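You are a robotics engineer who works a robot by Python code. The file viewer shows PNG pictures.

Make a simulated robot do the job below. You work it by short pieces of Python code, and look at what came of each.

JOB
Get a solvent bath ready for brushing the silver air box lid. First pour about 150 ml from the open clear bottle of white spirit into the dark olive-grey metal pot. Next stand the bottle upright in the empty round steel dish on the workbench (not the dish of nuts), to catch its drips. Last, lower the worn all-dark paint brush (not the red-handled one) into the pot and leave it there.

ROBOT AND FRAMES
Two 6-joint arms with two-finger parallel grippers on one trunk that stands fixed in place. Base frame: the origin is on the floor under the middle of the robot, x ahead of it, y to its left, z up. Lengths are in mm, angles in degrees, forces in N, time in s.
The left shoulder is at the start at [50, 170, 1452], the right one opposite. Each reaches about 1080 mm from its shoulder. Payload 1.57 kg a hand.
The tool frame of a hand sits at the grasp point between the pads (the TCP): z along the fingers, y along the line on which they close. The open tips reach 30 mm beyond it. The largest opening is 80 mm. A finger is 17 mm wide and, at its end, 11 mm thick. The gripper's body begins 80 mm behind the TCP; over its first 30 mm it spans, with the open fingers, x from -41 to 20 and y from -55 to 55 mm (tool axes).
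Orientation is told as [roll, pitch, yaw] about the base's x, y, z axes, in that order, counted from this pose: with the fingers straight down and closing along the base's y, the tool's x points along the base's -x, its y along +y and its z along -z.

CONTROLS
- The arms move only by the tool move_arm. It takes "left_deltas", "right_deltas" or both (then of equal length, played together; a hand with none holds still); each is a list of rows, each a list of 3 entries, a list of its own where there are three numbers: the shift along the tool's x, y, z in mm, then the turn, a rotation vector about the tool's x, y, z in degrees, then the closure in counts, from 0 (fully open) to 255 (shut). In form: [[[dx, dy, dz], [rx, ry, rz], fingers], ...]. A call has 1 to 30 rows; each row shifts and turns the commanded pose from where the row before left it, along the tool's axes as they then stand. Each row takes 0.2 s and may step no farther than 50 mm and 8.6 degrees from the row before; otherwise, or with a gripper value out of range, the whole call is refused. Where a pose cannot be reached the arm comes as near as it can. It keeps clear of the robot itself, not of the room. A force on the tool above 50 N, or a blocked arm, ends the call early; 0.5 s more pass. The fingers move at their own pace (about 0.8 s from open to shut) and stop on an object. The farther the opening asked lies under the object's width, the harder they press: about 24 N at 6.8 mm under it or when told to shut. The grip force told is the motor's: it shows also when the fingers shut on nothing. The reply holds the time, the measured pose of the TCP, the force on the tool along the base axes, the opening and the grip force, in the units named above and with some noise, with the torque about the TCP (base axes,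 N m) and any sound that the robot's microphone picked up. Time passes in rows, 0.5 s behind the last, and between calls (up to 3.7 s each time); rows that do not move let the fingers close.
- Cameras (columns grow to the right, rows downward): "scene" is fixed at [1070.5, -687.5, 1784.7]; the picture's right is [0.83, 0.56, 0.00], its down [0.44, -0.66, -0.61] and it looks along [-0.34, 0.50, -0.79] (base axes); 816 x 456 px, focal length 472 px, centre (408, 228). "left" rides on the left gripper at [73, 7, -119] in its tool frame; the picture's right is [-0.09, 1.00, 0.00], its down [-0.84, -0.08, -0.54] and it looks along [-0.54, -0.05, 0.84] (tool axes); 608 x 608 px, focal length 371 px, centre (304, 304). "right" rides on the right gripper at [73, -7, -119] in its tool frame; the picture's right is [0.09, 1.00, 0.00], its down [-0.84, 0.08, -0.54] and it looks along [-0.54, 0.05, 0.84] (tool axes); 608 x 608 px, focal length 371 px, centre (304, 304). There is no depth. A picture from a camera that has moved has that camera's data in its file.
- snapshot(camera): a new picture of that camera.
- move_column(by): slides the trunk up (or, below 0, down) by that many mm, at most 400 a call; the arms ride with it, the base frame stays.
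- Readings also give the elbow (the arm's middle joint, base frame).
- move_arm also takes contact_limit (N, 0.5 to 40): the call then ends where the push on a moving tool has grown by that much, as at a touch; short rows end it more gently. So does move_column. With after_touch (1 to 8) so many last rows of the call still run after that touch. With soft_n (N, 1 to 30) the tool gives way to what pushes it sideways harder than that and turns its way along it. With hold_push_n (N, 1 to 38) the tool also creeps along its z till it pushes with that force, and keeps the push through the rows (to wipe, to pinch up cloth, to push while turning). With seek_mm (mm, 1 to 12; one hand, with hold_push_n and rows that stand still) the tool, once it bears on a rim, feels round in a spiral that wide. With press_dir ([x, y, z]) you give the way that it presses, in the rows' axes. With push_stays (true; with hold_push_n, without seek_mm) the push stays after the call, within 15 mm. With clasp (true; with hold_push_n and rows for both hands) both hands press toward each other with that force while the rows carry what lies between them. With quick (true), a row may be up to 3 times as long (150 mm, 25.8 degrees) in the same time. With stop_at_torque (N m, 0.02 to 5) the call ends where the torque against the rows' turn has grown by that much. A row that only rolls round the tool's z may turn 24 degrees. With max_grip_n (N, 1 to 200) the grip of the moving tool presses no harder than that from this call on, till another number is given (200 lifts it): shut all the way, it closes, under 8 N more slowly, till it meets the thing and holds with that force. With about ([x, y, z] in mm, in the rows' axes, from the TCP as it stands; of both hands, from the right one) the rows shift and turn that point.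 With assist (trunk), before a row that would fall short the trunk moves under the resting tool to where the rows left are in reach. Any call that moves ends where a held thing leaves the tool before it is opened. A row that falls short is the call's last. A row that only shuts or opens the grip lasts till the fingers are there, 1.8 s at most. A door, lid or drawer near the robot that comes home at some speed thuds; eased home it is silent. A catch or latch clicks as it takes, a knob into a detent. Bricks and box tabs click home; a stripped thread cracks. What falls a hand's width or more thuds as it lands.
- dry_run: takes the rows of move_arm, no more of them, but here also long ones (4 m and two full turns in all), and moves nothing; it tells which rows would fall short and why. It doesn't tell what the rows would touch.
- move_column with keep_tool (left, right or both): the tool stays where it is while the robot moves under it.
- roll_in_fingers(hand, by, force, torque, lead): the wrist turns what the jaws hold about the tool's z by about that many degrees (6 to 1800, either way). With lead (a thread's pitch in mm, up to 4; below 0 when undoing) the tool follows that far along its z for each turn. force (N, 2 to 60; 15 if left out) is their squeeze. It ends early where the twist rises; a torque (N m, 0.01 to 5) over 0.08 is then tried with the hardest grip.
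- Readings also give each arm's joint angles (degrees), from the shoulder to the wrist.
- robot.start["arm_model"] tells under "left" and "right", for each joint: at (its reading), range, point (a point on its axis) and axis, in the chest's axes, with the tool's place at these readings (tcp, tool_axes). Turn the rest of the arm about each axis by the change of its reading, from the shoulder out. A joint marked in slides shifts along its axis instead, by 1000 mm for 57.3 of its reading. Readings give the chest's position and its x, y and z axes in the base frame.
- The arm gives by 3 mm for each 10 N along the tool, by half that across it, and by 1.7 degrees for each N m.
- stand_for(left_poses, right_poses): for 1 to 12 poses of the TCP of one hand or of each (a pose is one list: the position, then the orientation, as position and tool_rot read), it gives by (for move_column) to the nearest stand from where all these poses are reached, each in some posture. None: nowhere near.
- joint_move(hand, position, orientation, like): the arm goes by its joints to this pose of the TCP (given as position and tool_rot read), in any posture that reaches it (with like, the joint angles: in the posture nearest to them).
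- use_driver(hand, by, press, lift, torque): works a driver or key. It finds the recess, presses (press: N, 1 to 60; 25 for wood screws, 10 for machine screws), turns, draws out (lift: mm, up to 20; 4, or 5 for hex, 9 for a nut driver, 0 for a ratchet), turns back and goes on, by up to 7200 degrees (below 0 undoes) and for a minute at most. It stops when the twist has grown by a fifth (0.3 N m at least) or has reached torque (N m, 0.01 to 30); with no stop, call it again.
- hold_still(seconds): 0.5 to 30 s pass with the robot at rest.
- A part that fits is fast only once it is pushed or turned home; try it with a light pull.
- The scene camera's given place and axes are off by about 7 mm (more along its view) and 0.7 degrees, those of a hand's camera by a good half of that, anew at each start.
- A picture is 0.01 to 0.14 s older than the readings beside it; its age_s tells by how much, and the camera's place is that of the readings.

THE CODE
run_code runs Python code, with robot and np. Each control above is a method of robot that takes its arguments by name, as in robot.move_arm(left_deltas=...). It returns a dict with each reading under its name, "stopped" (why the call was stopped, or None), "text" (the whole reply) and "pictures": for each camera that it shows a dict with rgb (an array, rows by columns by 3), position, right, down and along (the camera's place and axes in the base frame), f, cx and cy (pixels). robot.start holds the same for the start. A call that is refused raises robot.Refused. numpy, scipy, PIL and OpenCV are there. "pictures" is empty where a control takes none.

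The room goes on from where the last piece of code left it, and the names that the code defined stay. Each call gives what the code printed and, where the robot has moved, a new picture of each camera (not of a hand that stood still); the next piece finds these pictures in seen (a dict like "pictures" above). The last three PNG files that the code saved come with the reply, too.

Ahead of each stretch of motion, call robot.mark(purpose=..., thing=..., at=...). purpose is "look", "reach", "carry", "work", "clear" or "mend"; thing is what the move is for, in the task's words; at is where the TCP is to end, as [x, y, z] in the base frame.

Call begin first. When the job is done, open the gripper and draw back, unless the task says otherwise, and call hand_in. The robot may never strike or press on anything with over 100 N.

Request:
begin()

```text
The code runs in /workdir/runs/start0.
time: 0.0
left_position: [642.6, 123.0, 1230.2]
left_tool_rot: [0.0, -0.1, 0.0]
left_force: [-0.3, -0.4, 0.1]
left_wrist_torque: [0.02, 0.0, 0.01]
left_finger_gap: 80.0
left_grasp_force: 0.0
left_joint angles: [-4.5, 0.0, 5.2, 5.8, 0.0, -89.9, 4.4]
left_elbow: [539.7, 132.2, 1451.9]
right_position: [620.0, -480.6, 1229.7]
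right_tool_rot: [0.0, 0.2, 0.1]
right_force: [-0.2, -1.6, 0.2]
right_wrist_torque: [-0.01, -0.01, -0.02]
right_finger_gap: 80.0
right_grasp_force: 0.0
right_joint angles: [28.6, 0.0, 6.2, 8.0, 0.0, -90.0, -28.6]
right_elbow: [533.8, -429.3, 1452.6]
trunk travel left (down, up): [-957.0, 13.0]
chest position: [2.2, -0.9, 1450.5]
chest axes: [[1.0, 0.0, -0.0013], [0.0, 1.0, 0.0005], [0.0013, -0.0005, 1.0]]
at 0 s; pictures: scene, right, left
```

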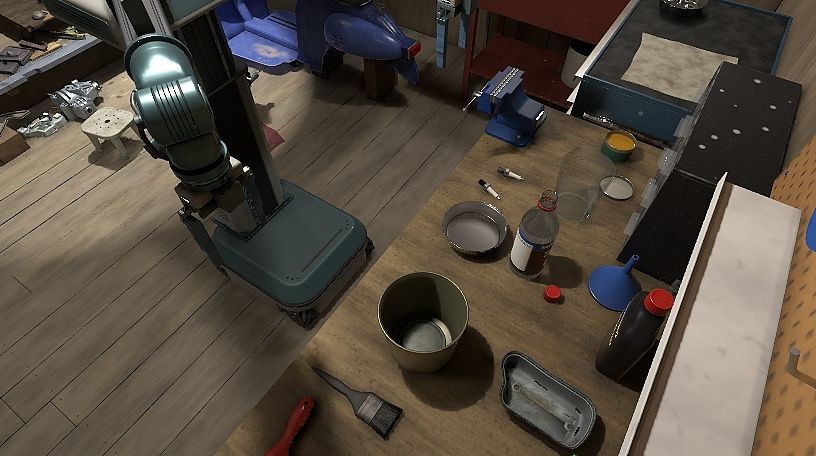

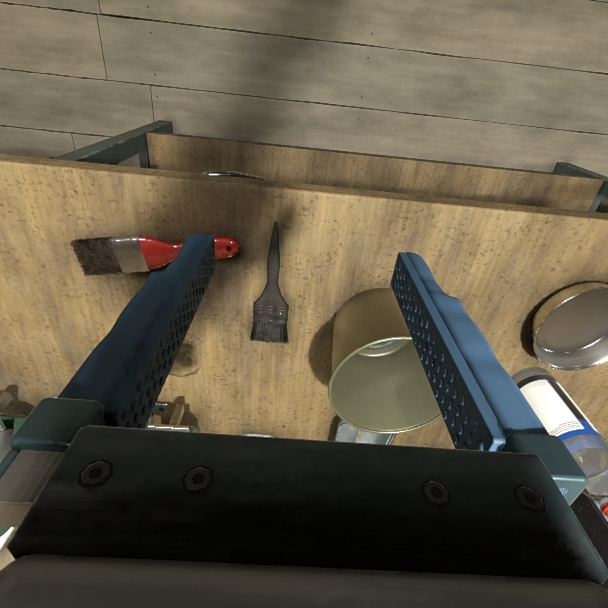

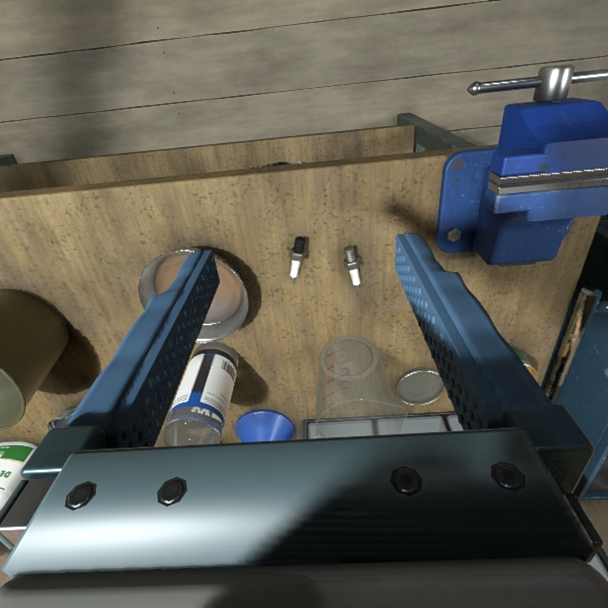

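```python
from PIL import Image
import cv2, json
S=robot.start
print(S.keys())
for k,p in S['pictures'].items():
    print(k,{a:(np.round(b,4).tolist() if a!='rgb' else b.shape) for a,b in p.items()})
print(json.dumps(S['arm_model'],default=lambda o:np.asarray(o).tolist()))
def crop(p,x0,y0,x1,y1,s,name,gam=1.0):
    a=p['rgb'][y0:y1,x0:x1]
    if gam!=1: a=(255*(a/255.)**gam).astype(np.uint8)
    Image.fromarray(a).resize((int((x1-x0)*s),int((y1-y0)*s)),Image.BICUBIC).save(name)
P0=S['pictures']
crop(P0['scene'],420,120,680,330,5,'a.png',0.8)
crop(P0['scene'],250,240,620,456,4,'b.png',0.8)
```

```text
dict_keys(['stopped', 'text', 'time', 'left_position', 'left_tool_rot', 'left_force', 'left_wrist_torque', 'left_finger_gap', 'left_grasp_force', 'left_joint angles', 'left_elbow', 'right_position', 'right_tool_rot', 'right_force', 'right_wrist_torque', 'right_finger_gap', 'right_grasp_force', 'right_joint angles', 'right_elbow', 'trunk travel left (down, up)', 'chest position', 'chest axes', 'pictures', 'arm_model'])
scene {'position': [1070.5, -687.5, 1784.7], 'right': [0.8292, 0.5589, 0.0], 'down': [0.4439, -0.6586, -0.6076], 'along': [-0.3396, 0.5038, -0.7943], 'f': 472.1, 'cx': 408.0, 'cy': 228.0, 'age_s': 0.039, 'rgb': (456, 816, 3)}
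right {'position': [547.9, -486.4, 1349.6], 'right': [-0.0921, 0.9958, 0.0004], 'down': [0.837, 0.0772, 0.5418], 'along': [0.5394, 0.0502, -0.8405], 'f': 371.0, 'cx': 304.0, 'cy': 304.0, 'age_s': 0.022, 'rgb': (608, 608, 3)}
left {'position': [568.3, 130.3, 1348.9], 'right': [0.0905, 0.9959, -0.0006], 'down': [0.8358, -0.0756, 0.5438], 'along': [0.5415, -0.0497, -0.8392], 'f': 371.0, 'cx': 304.0, 'cy': 304.0, 'age_s': 0.021, 'rgb': (608, 608, 3)}
{"left": {"at": [-4.45, 0.0, 5.23, 5.8, -0.01, -89.85, 4.44], "range": [[-107.0, 107.0], [0.0, 0.0], [0.0, 14.0], [0.0, 14.0], [-164.0, 164.0], [-115.0, 115.0], [-172.0, 172.0]], "point": [[48.2, 170.7, -109.3], [48.1, 170.8, 0.7], [418.2, 142.0, 1.2], [539.0, 132.5, 1.4], [539.0, 132.5, 1.4], [638.7, 124.8, 1.5], [639.0, 124.7, -63.5]], "axis": [[-0.0013, 0.0005, 1.0], [0.0, 0.0, 0.0], [0.997, -0.0776, 0.0014], [0.997, -0.0776, 0.0014], [-0.997, 0.0776, -0.0014], [-0.0776, -0.997, 0.0003], [-0.0039, 0.0006, 1.0]], "slides": [false, false, true, true, false, false, false], "tcp": [639.6, 124.6, -218.5], "tool_axes": [[-1.0, 0.0002, -0.0039], [0.0002, 1.0, -0.0006], [0.0039, -0.0006, -1.0]]}, "right": {"at": [28.62, 0.01, 6.25, 7.99, 0.01, -89.99, -28.62], "range": [[-107.0, 107.0], [0.0, 0.0], [0.0, 14.0], [0.0, 14.0], [-164.0, 164.0], [-115.0, 115.0], [-172.0, 172.0]], "point": [[48.2, -169.3, -109.1], [48.1, -169.2, 0.9], [389.6, -355.6, 1.4], [529.5, -431.9, 1.7], [529.5, -431.9, 1.7], [617.3, -479.8, 1.8], [617.4, -479.9, -63.2]], "axis": [[0.0013, -0.0005, -1.0], [0.0, 0.0, 0.0], [0.8778, -0.479, 0.0014], [0.8778, -0.479, 0.0014], [0.8778, -0.479, 0.0014], [-0.479, -0.8778, -0.0003], [0.0016, -0.0006, -1.0]], "slides": [false, false, true, true, false, false, false], "tcp": [617.7, -480.0, -218.2], "tool_axes": [[-1.0, 0.0001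, -0.0016], [0.0001, 1.0, -0.0006], [0.0016, -0.0006, -1.0]]}}
at 0 s; pictures: a.png, b.png
```

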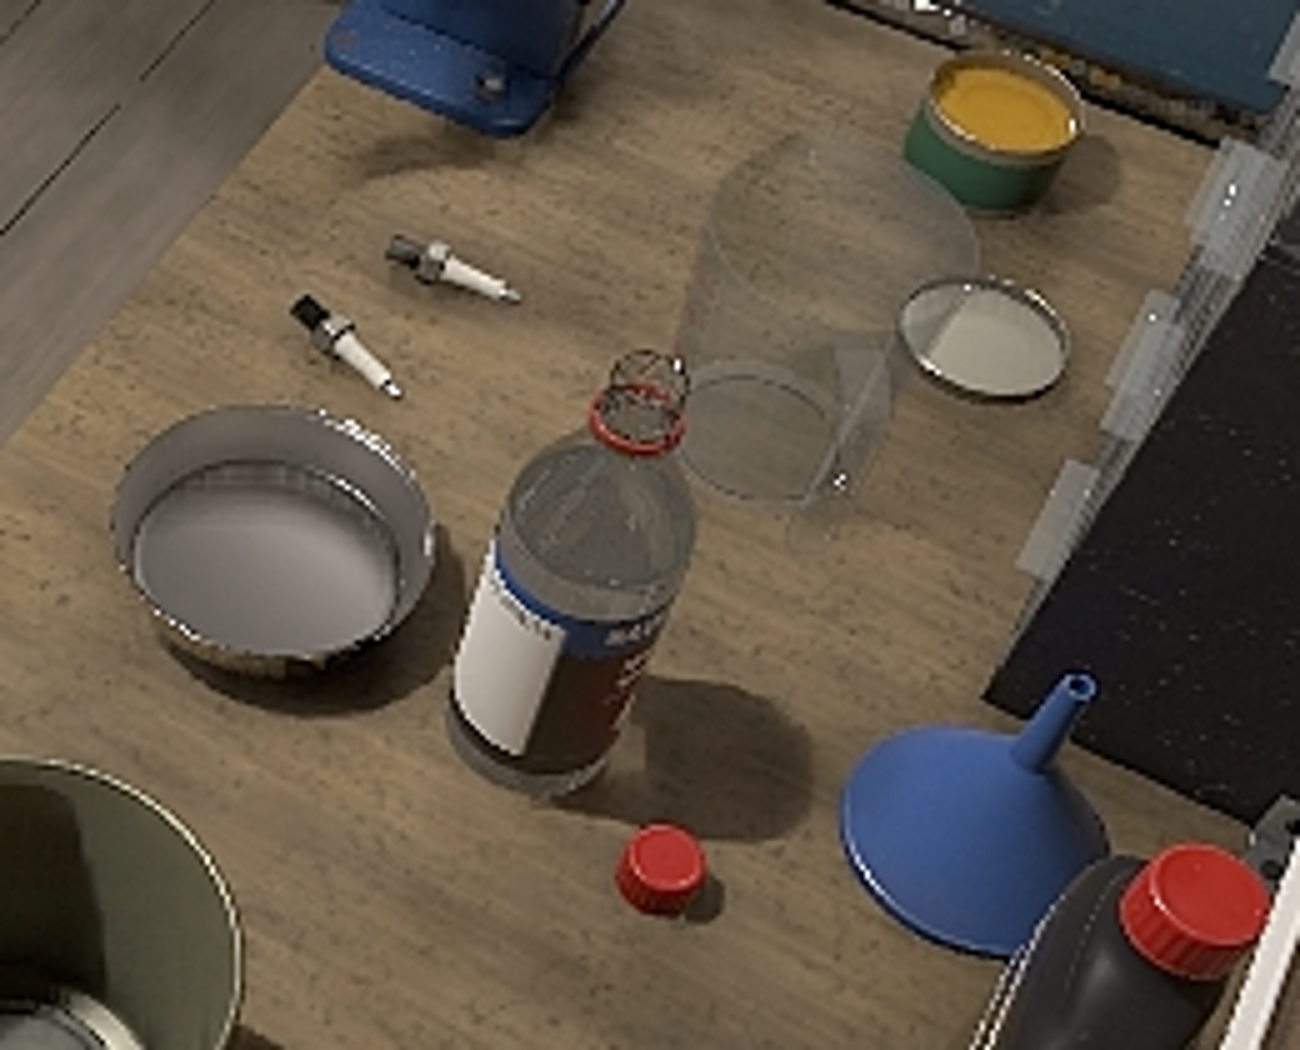

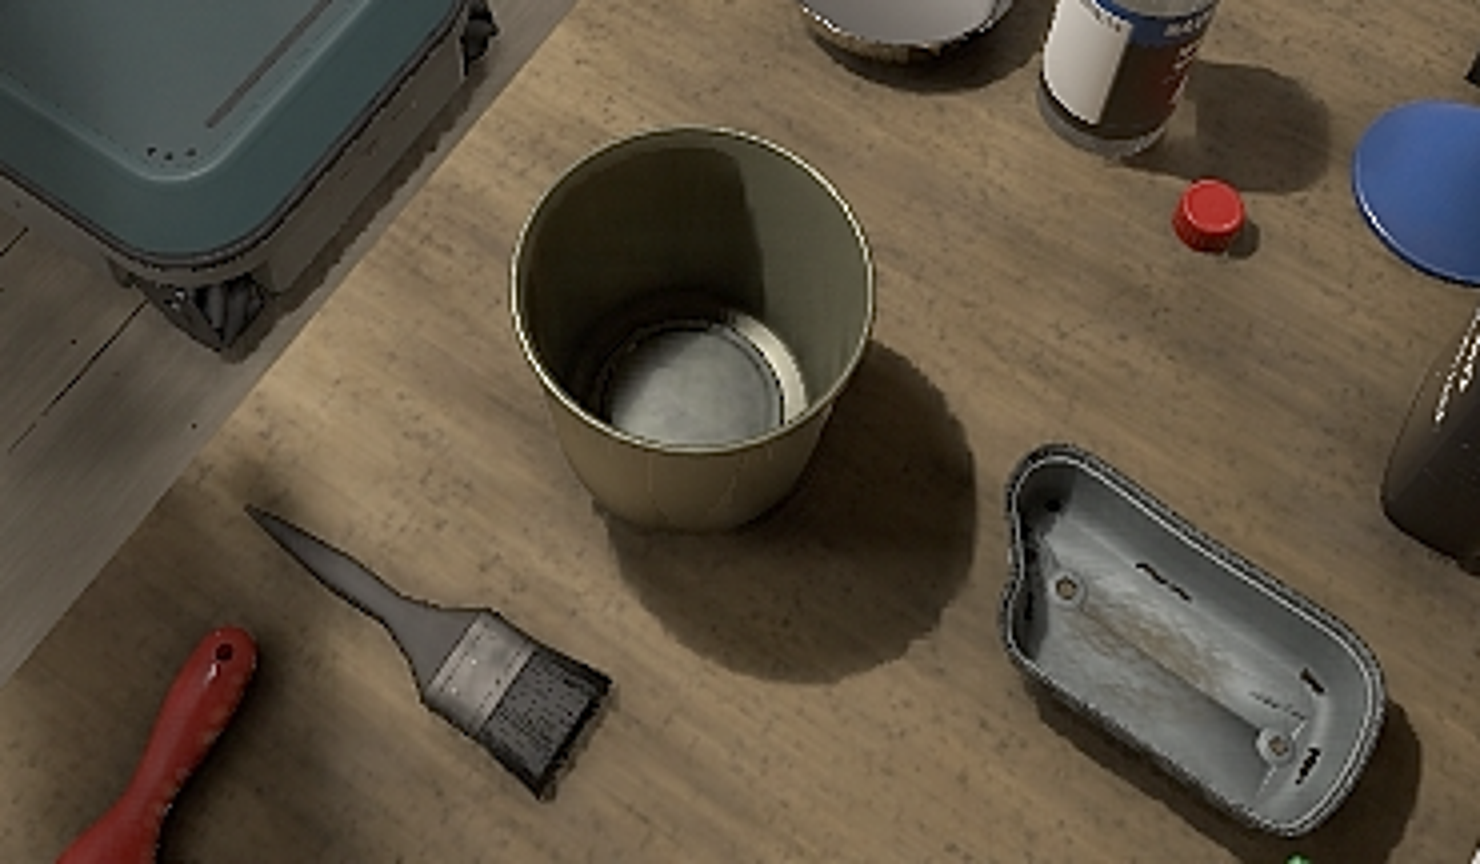

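```python
crop(P0['right'],200,190,470,460,5,'a.png',0.8)
crop(P0['right'],470,250,608,560,4,'b.png',0.8)
crop(P0['left'],100,210,460,470,4,'c.png',0.8)
```

```text
at 0 s; pictures: a.png, b.png, c.png
```

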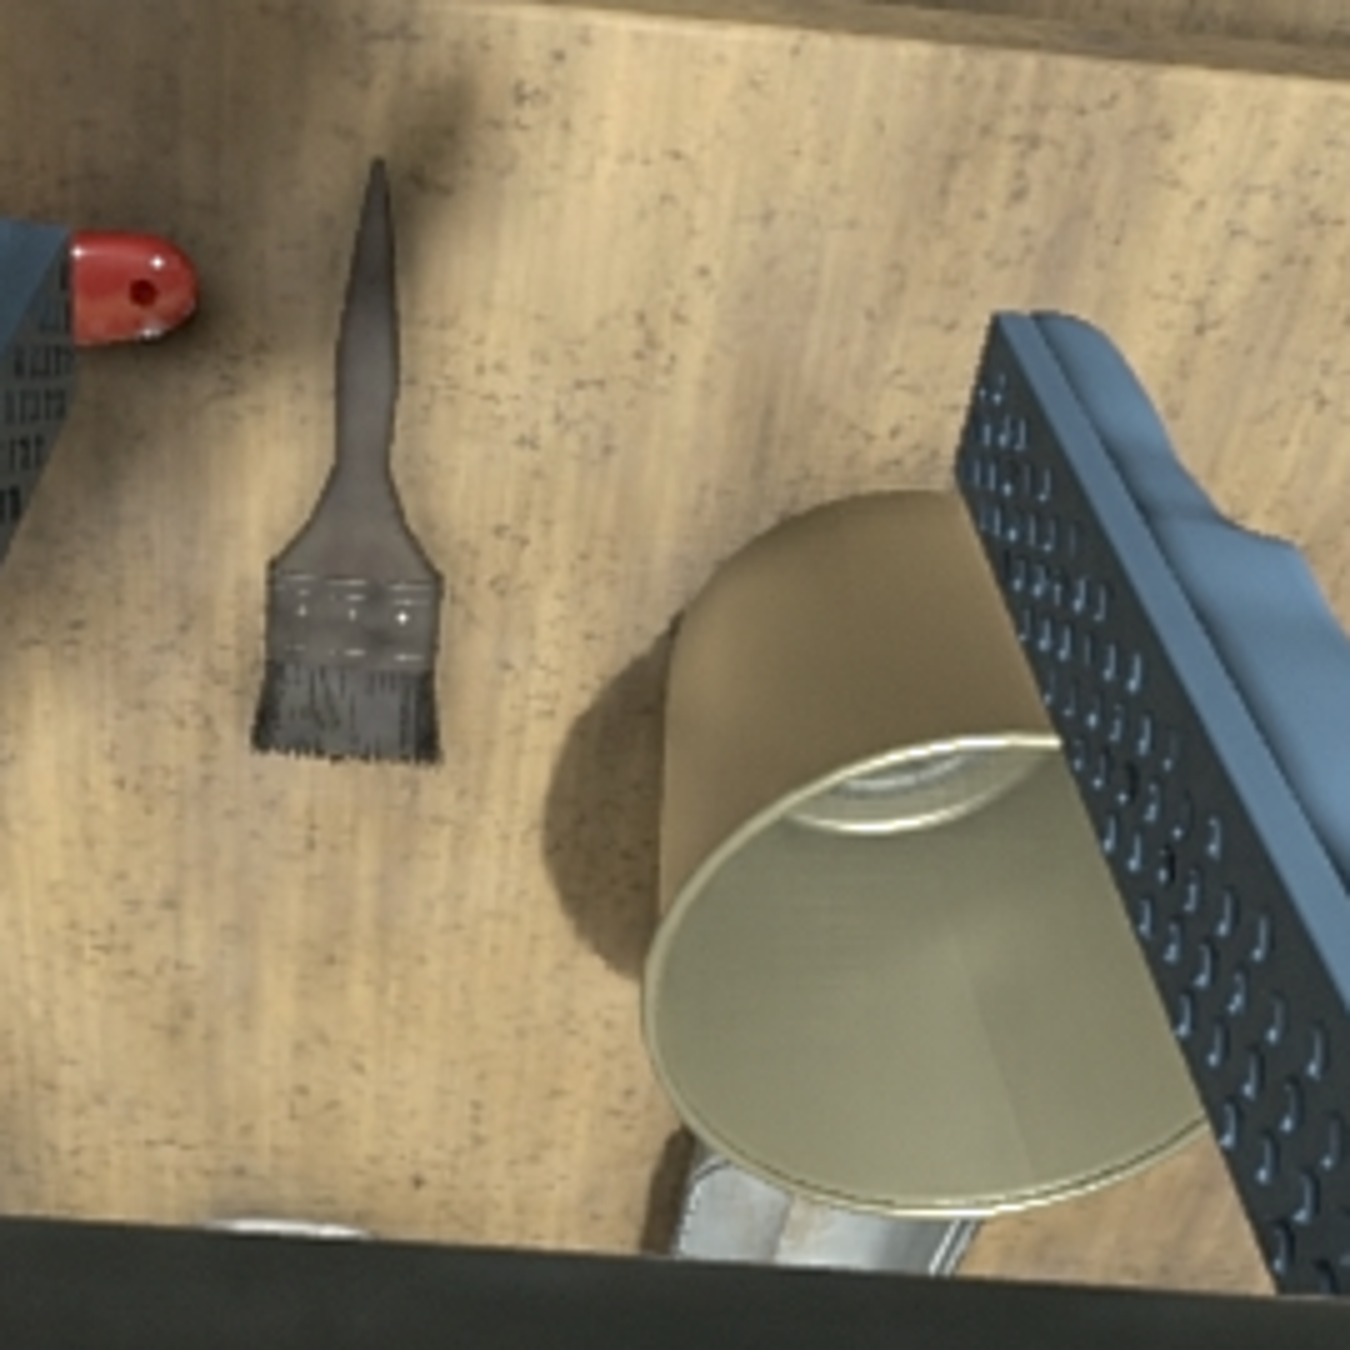

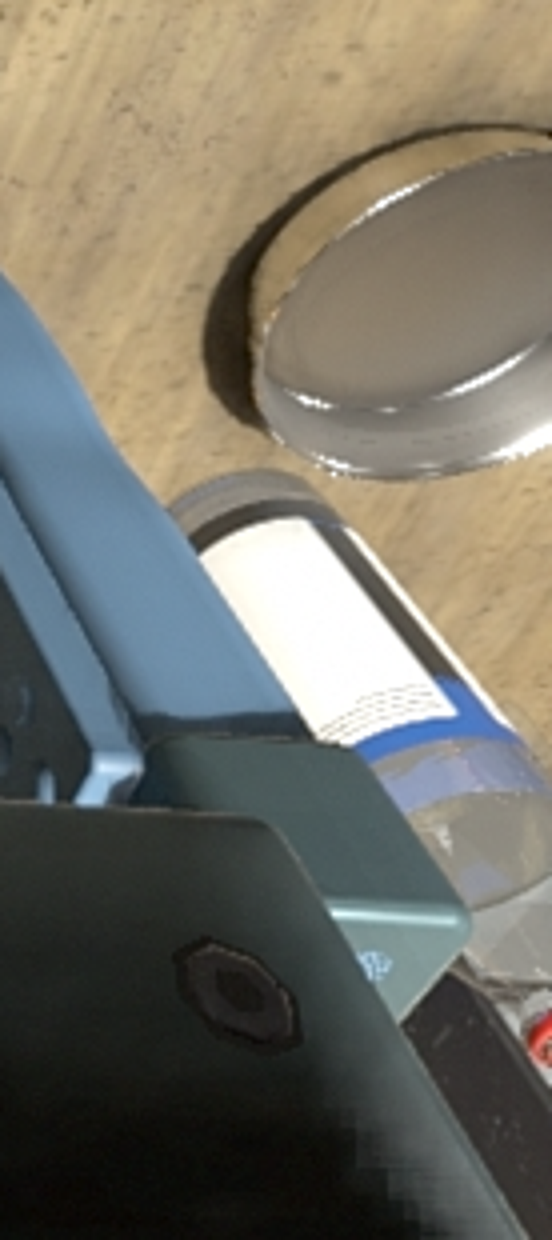

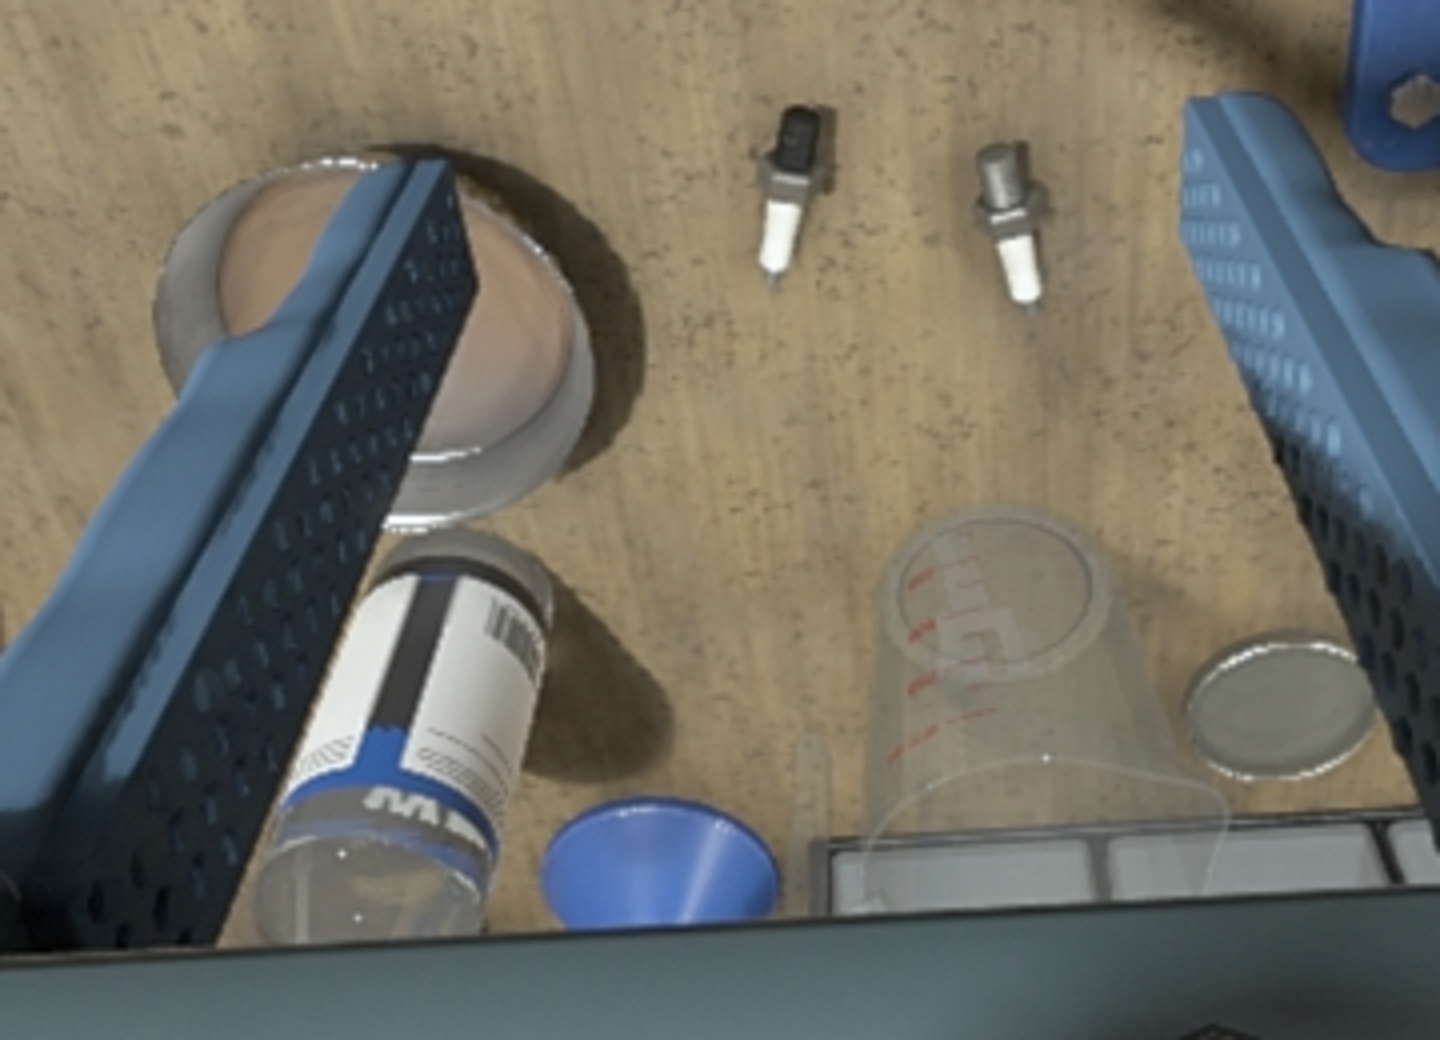

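```python
from scipy.spatial.transform import Rotation as Rot
from scipy.optimize import least_squares
np.set_printoptions(precision=2,suppress=True,linewidth=160)
def ray(p,u,v):
    d=np.array(p['along'])+np.array(p['right'])*(u-p['cx'])/p['f']+np.array(p['down'])*(v-p['cy'])/p['f']
    return np.array(p['position'],float),d/np.linalg.norm(d)
def proj(p,X):
    d=np.asarray(X,float)-np.array(p['position'])
    z=d@np.array(p['along'])
    return np.stack([p['cx']+p['f']*(d@np.array(p['right']))/z,p['cy']+p['f']*(d@np.array(p['down']))/z],-1)
def tri(*obs):
    A=np.zeros((3,3));b=np.zeros(3)
    rs=[ray(*o) for o in obs]
    for o,d in rs:
        M=np.eye(3)-np.outer(d,d);A+=M;b+=M@o
    X=np.linalg.solve(A,b)
    return X,[round(float(np.linalg.norm(np.cross(X-o,d))),1) for o,d in rs]
def onz(p,u,v,z):
    o,d=ray(p,u,v);return o+d*(z-o[2])/d[2]
sc,rc,lc=P0['scene'],P0['right'],P0['left']
for n,a,b in [('tip',(311.75,366.75),(275.6,221.6)),('br1',(402.75,410),(288,342.6)),('br2',(385.25,439.75),(250.4,339.6)),('hole',(306,403),(228.6,248.2)),
   ('fer1',(250+488/4,240+610/4),(200+442/5,190+575/5)),('fer2',(250+424/4,240+698/4),(200+271/5,190+566/5))]:
    print(n,tri((sc,*a),(rc,*b)))
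for n,a,b in [('sp1',(499.6,198.8),(292.75,281.25)),('sp2',(524,179.6),(358.25,288)),('bolt',(517.6,137),(454,235.25)),('lid',(420+985/5,120+337/5),(100+1283/4,210+708/4))]:
    print(n,tri((sc,*a),(lc,*b)))
```

```text
tip (array([ 721.52, -506.8 ,  887.25]), [0.4, 0.4])
br1 (array([ 916.13, -476.75,  891.95]), [0.8, 0.8])
br2 (array([ 918.61, -535.96,  888.24]), [1.0, 1.0])
hole (array([ 761.2 , -566.72,  894.93]), [0.5, 0.5])
fer1 (array([ 848.93, -481.21,  886.86]), [0.5, 0.5])
fer2 (array([ 848.98, -531.03,  889.42]), [1.2, 1.2])
sp1 (array([826.21,  89.62, 885.38]), [1.2, 1.2])
sp2 (array([847.47, 183.72, 884.67]), [0.1, 0.1])
bolt (array([768.08, 303.41, 903.36]), [0.9, 0.9])
lid (array([1057.28,  290.04,  885.98]), [0.7, 0.7])
at 0 s; pictures: none, as the robot has not moved
```

```python
def cp(x0,y0,s,pts): return [(x0+a/s,y0+b/s) for a,b in pts]
def circ(c,r,n=360):
    t=np.linspace(0,2*np.pi,n);return np.c_[c[0]+r*np.cos(t),c[1]+r*np.sin(t),np.full(n,c[2])]
def fitc(obs,x0,fixz=None):
    def f(x):
        z=x[2] if fixz is None else fixz
        r=[]
        for p,pts in obs:
            for u,v in pts:
                X=onz(p,u,v,z);r.append(np.hypot(X[0]-x[0],X[1]-x[1])-x[3])
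        if fixz is not None:r.append(x[2]-fixz)
        return r
    s=least_squares(f,x0);return s.x,np.round(s.fun,1)
pot_s=cp(250,240,4,[(512,285),(690,125),(874,285),(690,452),(560,172),(820,173),(553,388),(830,392),(620,437),(770,438)])
pot_r=cp(200,190,5,[(645,1010),(700,868),(800,790),(900,750),(1000,737),(690,1125),(800,1194),(930,1215),(1080,1187),(1200,1120)])
print('pot',fitc([(sc,pot_s),(rc,pot_r)],[830,-340,1030,70]))
dish_s=cp(420,120,5,[(110,520),(270,405),(435,530),(280,660),(160,433),(385,447),(160,620),(390,622)])
dish_l=cp(100,210,4,[(155,310),(200,205),(330,158),(593,385),(540,490),(420,527),(560,285)])
dish_r=cp(470,250,4,[(254,380),(300,280),(400,200),(530,152),(300,455),(400,478),(520,458)])
print('dish',fitc([(sc,dish_s),(lc,dish_l),(rc,dish_r)],[830,-40,920,70]))
print('dish',fitc([(sc,dish_s),(lc,dish_l)],[830,-40,920,70]))
crop(sc,500,180,580,290,12,'a.png',0.8)
crop(lc,150,330,260,460,10,'b.png',0.8)
crop(rc,500,355,608,540,7,'c.png',0.8)
```

```text
pot (array([ 870.29, -343.93, 1024.23,   80.96]), array([-1.3,  0.8,  1.2, -0.4,  0.8,  1.8, -1.8, -1.2, -0.8,  0.1,  0.4,  0.7,  0.5,  0.5, -0.4,  1.4,  1.5,  1.1, -1.3, -3.5]))
dish (array([826.56, -47.29, 923.58,  74.78]), array([ 2.3, -1.6, -2.2,  0.7,  0.6, -2.4,  3.5, -3.5, -4.4,  0.7,  3.9,  2.2, -0.4, -6.1,  2. ,  4.3, -0.3, -4. , -4.7,  3.8,  2.2,  3.4]))
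dish (array([824.31, -45.66, 919.28,  74.55]), array([ 1.2, -0.2,  0.1,  0.5,  0.6,  0. ,  2.4, -2.3, -2.2, -0.7, -0.3,  0.9,  2.2, -0.3, -1.9]))
at 0 s; pictures: a.png, b.png, c.png
```

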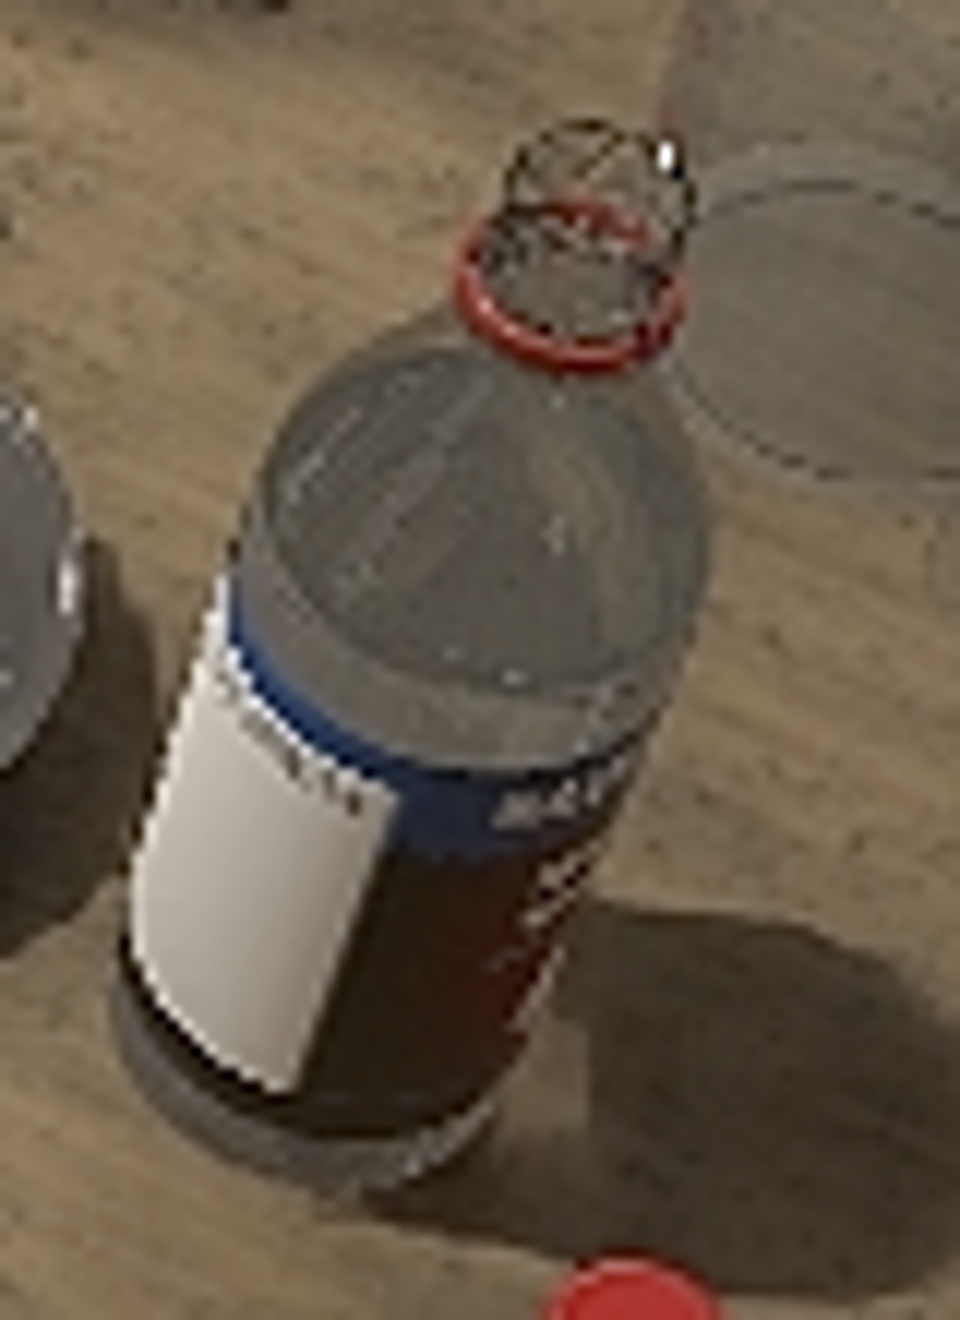

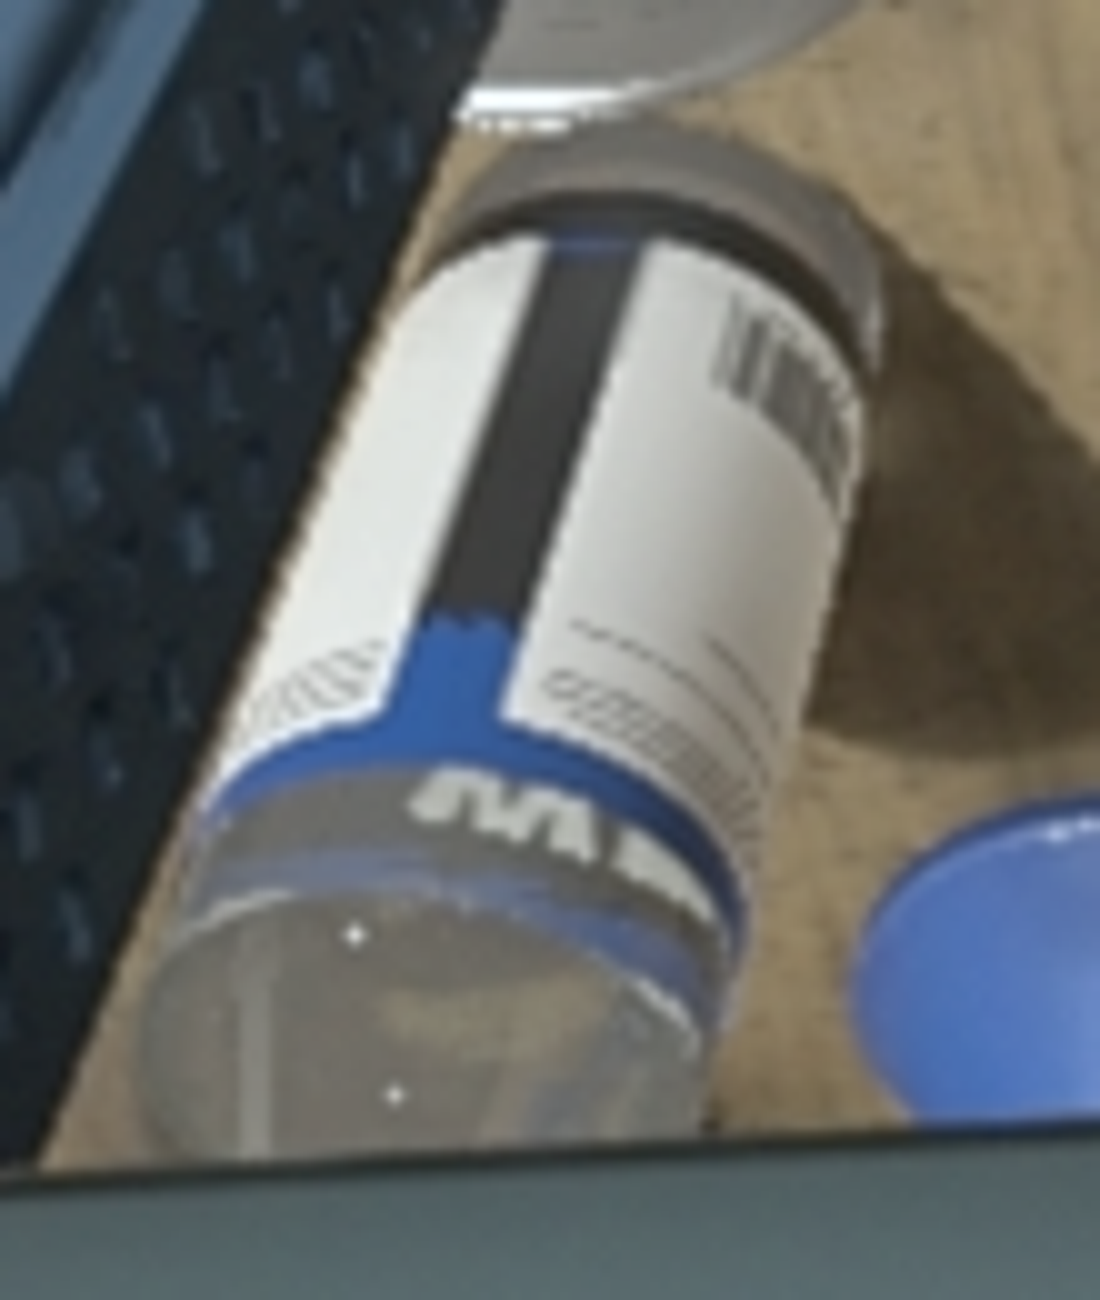

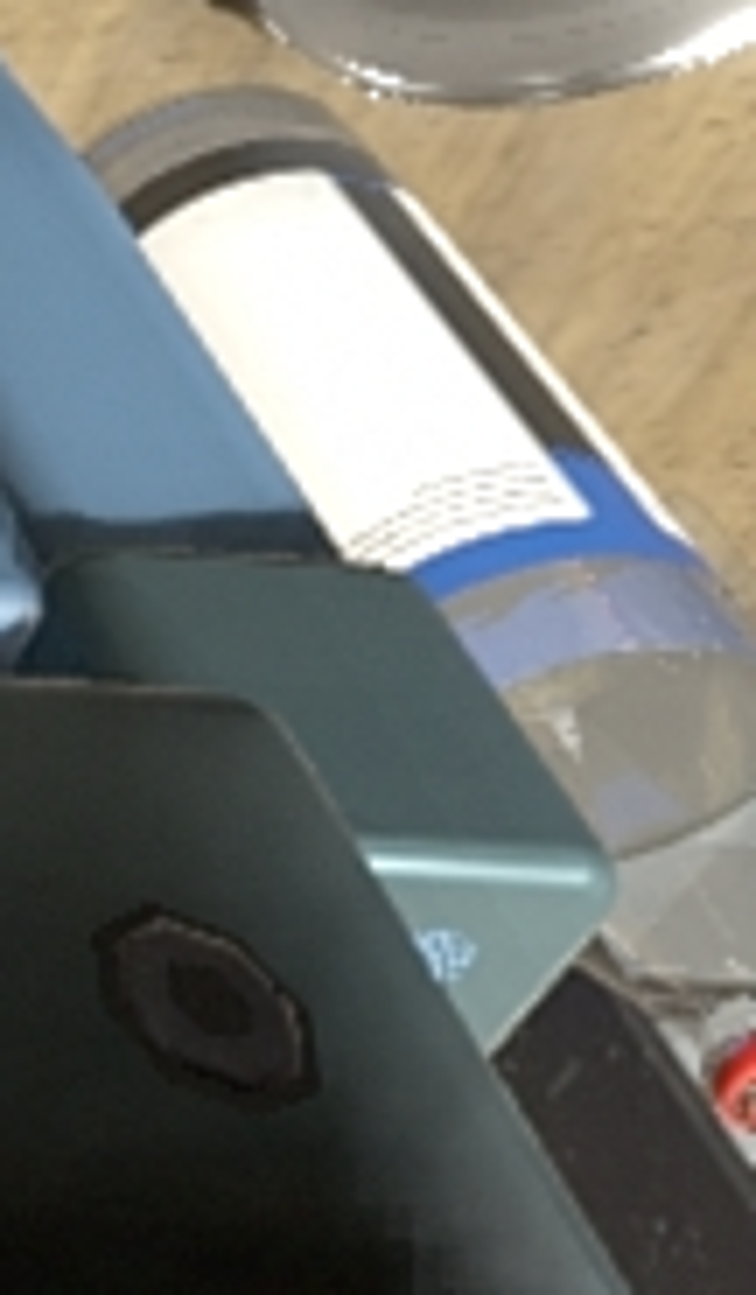

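```python
A=lambda pts:cp(500,180,12,pts); B=lambda pts:cp(150,330,10,pts); C=lambda pts:cp(500,355,7,pts)
data={
 'labtop':[(sc,A([(236,600),(270,665),(330,722),(420,765),(500,773),(580,762),(635,730)])),(lc,B([(225,815),(300,777),(400,762),(500,773),(600,810),(690,875),(725,930)])),(rc,C([(450,600),(520,570),(600,555),(690,560)]))],
 'labbot':[(sc,A([(125,975),(170,1055),(240,1112),(330,1138),(420,1132),(480,1100)])),(lc,B([(450,240),(520,203),(620,190),(720,210),(800,265),(860,345)])),(rc,C([(125,205),(190,160),(270,140),(340,155)]))],
 'liq':[(sc,A([(262,500),(300,590),(400,667),(510,694),(620,675),(690,600),(708,520),(300,400),(430,342)])),(lc,B([(165,955),(250,902),(380,890),(520,912),(640,985),(700,1050)])),(rc,C([(510,690),(600,657),(700,652),(620,858),(700,830)]))],
 'base':[(sc,A([(112,1020),(150,1100),(240,1168),(330,1195),(420,1180)])),(lc,B([(470,190),(560,130),(660,118),(780,160),(860,230)])),(rc,C([(90,158),(170,103),(250,87),(320,105)]))],
}
def f(x):
    r=[]
    for i,k in enumerate(data):
        R=x[2] if k in('labtop','labbot') else x[7+(k=='base')]
        for p,pts in data[k]:
            for u,v in pts:
                X=onz(p,u,v,x[3+i]);r.append(np.hypot(X[0]-x[0],X[1]-x[1])-R)
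    return r
s=least_squares(f,[960,-50,37,1020,900,1040,882,36,36]);print(s.x,np.round(s.fun,1))
for nm,idx in [('s+l',(0,1)),('s+r',(0,2)),('l+r',(1,2))]:
    d0=data; data={k:[v[i] for i in idx] for k,v in d0.items()}
    s2=least_squares(f,[960,-50,37,1020,900,1040,882,36,36]);print(nm,s2.x,np.std(s2.fun)); data=d0
bx,by=s.x[:2]
for nm,(u,v),w in [('ring',A([(570,285)])[0],230/12),('mouth',A([(600,195)])[0],185/12)]:
    o,d=ray(sc,u,v); t=((np.array([bx,by])-o[:2])@d[:2])/(d[:2]@d[:2]); X=o+t*d
    print(nm,X, w/sc['f']*((X-o)@np.array(sc['along'])))
```

```text
[ 965.97  -52.93   43.25 1023.99  910.34 1039.73  890.35   38.02   40.97] [ -0.3   0.8   1.7   2.    0.5  -0.8  -3.1   0.5   2.8   4.1   4.1   2.9   0.9  -1.5  -0.   -1.5  -4.2  -7.4  -1.    0.7   2.    1.3  -0.3  -2.8  -0.7   1.7
   3.5   3.8   1.2  -1.4   2.6   1.4  -2.8 -10.7   1.5   2.1   2.1   1.3  -0.3  -3.7  -3.6  -0.4  -2.    2.1   4.2   3.9   4.3   2.    1.7  -1.8  -4.8  -9.1
   1.5  -1.   -0.6   1.1   2.    2.8   1.   -2.2   1.9   4.    3.    1.5   1.   -0.8  -4.6 -10.1]
s+l [ 965.01  -53.65   38.21 1016.72  901.58 1036.55  880.44   37.24   36.12] 0.7122040404542717
s+r [ 966.13  -61.45   36.72 1024.08  909.97 1044.11  891.78   35.91   35.9 ] 1.0649064731821838
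l+r [ 966.08  -51.76   43.63 1024.3   910.65 1039.93  885.1    38.37   36.28] 3.799115140742948
ring [ 964.55  -53.17 1095.93] 36.6464510916968
mouth [ 964.19  -53.23 1117.45] 28.921238082896302
at 0 s; pictures: none, as the robot has not moved
```

```python
ZB=881
for p,pts in [(sc,[(484,134),(400,236),(330,325),(222,450)]),(rc,[(10,160),(150,174),(300,189),(450,203),(590,216)]),(lc,[(10,198),(150,184),(300,169),(440,155)])]:
    print([np.round(onz(p,u,v,ZB)[:2]).tolist() for u,v in pts])
for n,(u,v) in dict(cap=(552,297),funnel=(614,288),oil=(622,362),jug=(573,207),lidA=(510,365),lidB=(580,440),viceA=(485,130),viceB=(523,146),cabinet=(617,260)).items():
    print(n,onz(sc,u,v,ZB))
R0=np.diag([-1.,1,-1])
def rpy2R(a): return Rot.from_euler('xyz',a,degrees=True).as_matrix()@R0
def R2rpy(R): return Rot.from_matrix(R@R0.T).as_euler('xyz',degrees=True)
for rows in ([[[0,0,20],[0,0,0],0]]*10, [[[0,0,400],[0,0,0],0]], [[[0,0,0],[0,-6,0],0]]*10):
    r=robot.dry_run(left_deltas=rows); print(r.keys()); print(r['text'])
r=robot.stand_for(left_poses=[[965,-57,980,0,-65,-14]]);print(r)
r=robot.stand_for(right_poses=[[965,-57,980,0,-65,7],[965,-57,1080,0,-65,7]]);print(r)
```

```text
[[675.0, 285.0], [682.0, -145.0], [692.0, -416.0], [688.0, -709.0]]
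[[676.0, -829.0], [677.0, -664.0], [678.0, -479.0], [678.0, -287.0], [678.0, -100.0]]
[[677.0, -254.0], [676.0, -72.0], [675.0, 115.0], [674.0, 283.0]]
cap [1048.19  -96.    881.  ]
funnel [1152.04    0.99  881.  ]
oil [1222.18 -154.48  881.  ]
jug [988.6  170.45 881.  ]
lidA [1041.05 -283.95  881.  ]
lidB [1207.55 -338.88  881.  ]
viceA [669.48 302.08 881.  ]
viceB [788.78 302.24 881.  ]
cabinet [1132.78   76.78  881.  ]
dict_keys(['stopped', 'text', 'left hand would fall short', 'pictures'])
left hand would fall short: row 1, 2, 3, 4, 5, 6, 7, 8, 9, 10 (row 1: the arm can't take that pose from this posture; short by 20.0 mm and 0.0 degrees; the last pose is in reach with the trunk moved by -200.0 mm; with assist the robot looks for a place from which the rows are in reach)
dict_keys(['stopped', 'text', 'left hand would fall short', 'pictures'])
left hand would fall short: row 1 (row 1: the arm can't take that pose from this posture; short by 400.0 mm and 0.0 degrees; the last pose is in reach with the trunk moved by -400.0 mm; with assist the robot looks for a place from which the rows are in reach)
dict_keys(['stopped', 'text', 'left hand would fall short', 'pictures'])
left hand would fall short: row 2, 3, 4, 5, 6, 7, 8, 9, 10 (row 2: the arm can't take that pose from this posture; short by 1.0 mm and 6.0 degrees; no clear posture reaches the last pose from here; with assist the robot looks for a place from which the rows are in reach)
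{'stopped': None, 'text': 'by: None', 'by': None, 'pictures': {}}
{'stopped': None, 'text': 'by: None', 'by': None, 'pictures': {}}
at 0 s; pictures: scene
```

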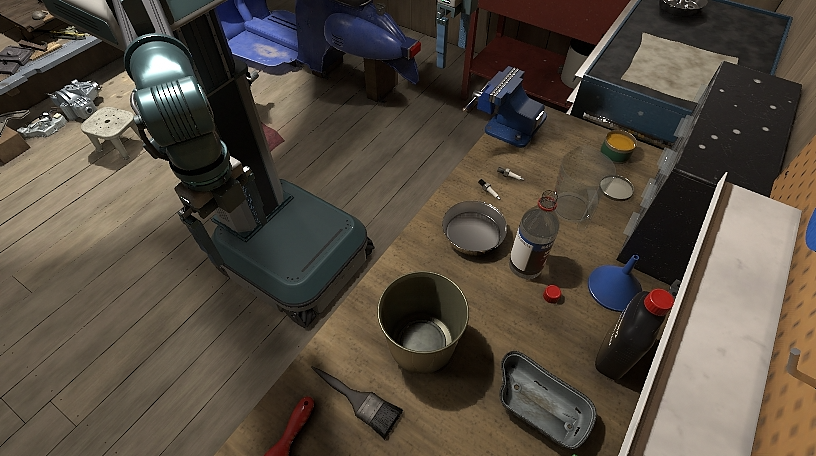

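```python
for z in (975,980,985,990,995,1000):
    print(z,robot.stand_for(left_poses=[[965,-57,z,0,-65,-14]])['by'],robot.stand_for(right_poses=[[965,-57,z,0,-65,7]])['by'],robot.stand_for(right_poses=[[765,-457,z,0,0,0]])['by'])
try:
    r=robot.dry_run(left_deltas=[[[0,0,0],[0,-6,0],0]]*10,about=[0,0,-220]);print(r['text'])
except Exception as e: print('E',e)
# explicit wrist-centred rows
def rows_from(poses,p0,Rs,grip):
    rows=[];p=np.array(p0,float);R=Rs
    for i,(q,Q) in enumerate(poses):
        g=grip[i] if hasattr(grip,'__len__') else grip
        rows.append([(R.T@(np.array(q)-p)).tolist(),Rot.from_matrix(R.T@Q).as_rotvec(degrees=True).tolist(),int(g)])
        p=np.array(q,float);R=Q
    return rows
L=220.
p0=np.array(S['left_position']);Rs=rpy2R(S['left_tool_rot']);w=p0-L*Rs[:,2]
poses=[(w+L*rpy2R([0,-a,0])[:,2],rpy2R([0,-a,0])) for a in np.arange(6,121,6)]
r=robot.dry_run(left_deltas=rows_from(poses,p0,Rs,0));print(r['text'])
```

```text
975 None None None
980 None None None
985 None None None
990 None None None
995 None None None
1000 None None None
every row is in reach
left hand would fall short: row 19 (row 19: joint 4 at its end (1 is at the shoulder); short by 13.0 mm and 3.0 degrees; another posture of the arm reaches the last pose; with assist the robot looks for a place from which the rows are in reach)
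at 0 s; pictures: scene
```

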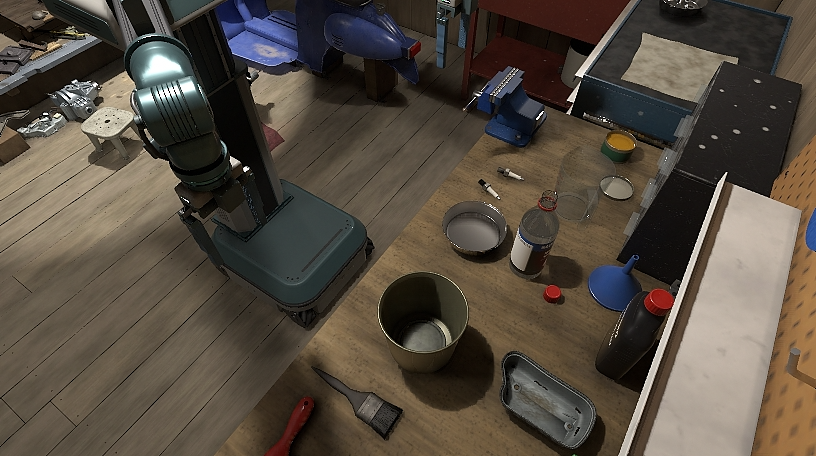

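```python
def tool(r,h): return np.array(r[h+'_position'],float),rpy2R(r[h+'_tool_rot'])
for h,c in (('left',lc),('right',rc)):
    p,R=tool(S,h)
    print(h,'cam in tool',R.T@(np.array(c['position'])-p),R.T@c['right'],R.T@c['down'],R.T@c['along'])
    for y in(-40,40):
        for x in (8.5,-8.5):
            print((x,y),proj(c,p+R@[x,y,30]))
crop(sc,100,20,290,290,5,'a.png',0.6)
im=Image.new('RGB',(1400,1400))
for j,c in enumerate((lc,rc)):
    for i,(x0,y0) in enumerate(((170,225),(375,225))):
        a=c['rgb'][y0:y0+70,x0:x0+70]
        im.paste(Image.fromarray((255*(a/255.)**0.7).astype(np.uint8)).resize((700,700),Image.BICUBIC),(700*i,700*j))
im.save('b.png')
```

```text
left cam in tool [  74.09    7.3  -118.83] [-0.09  1.    0.  ] [-0.84 -0.08 -0.54] [-0.54 -0.05  0.84]
(8.5, -40) [210.44 253.29]
(-8.5, -40) [218.76 286.68]
(8.5, 40) [394.19 237.89]
(-8.5, 40) [392.66 272.91]
right cam in tool [  72.53   -5.67 -119.65] [ 0.09  1.   -0.  ] [-0.84  0.08 -0.54] [-0.54  0.05  0.84]
(8.5, -40) [210.43 232.3 ]
(-8.5, -40) [212.17 267.65]
(8.5, 40) [394.63 247.88]
(-8.5, 40) [386.44 281.57]
at 0 s; pictures: a.png, b.png
```

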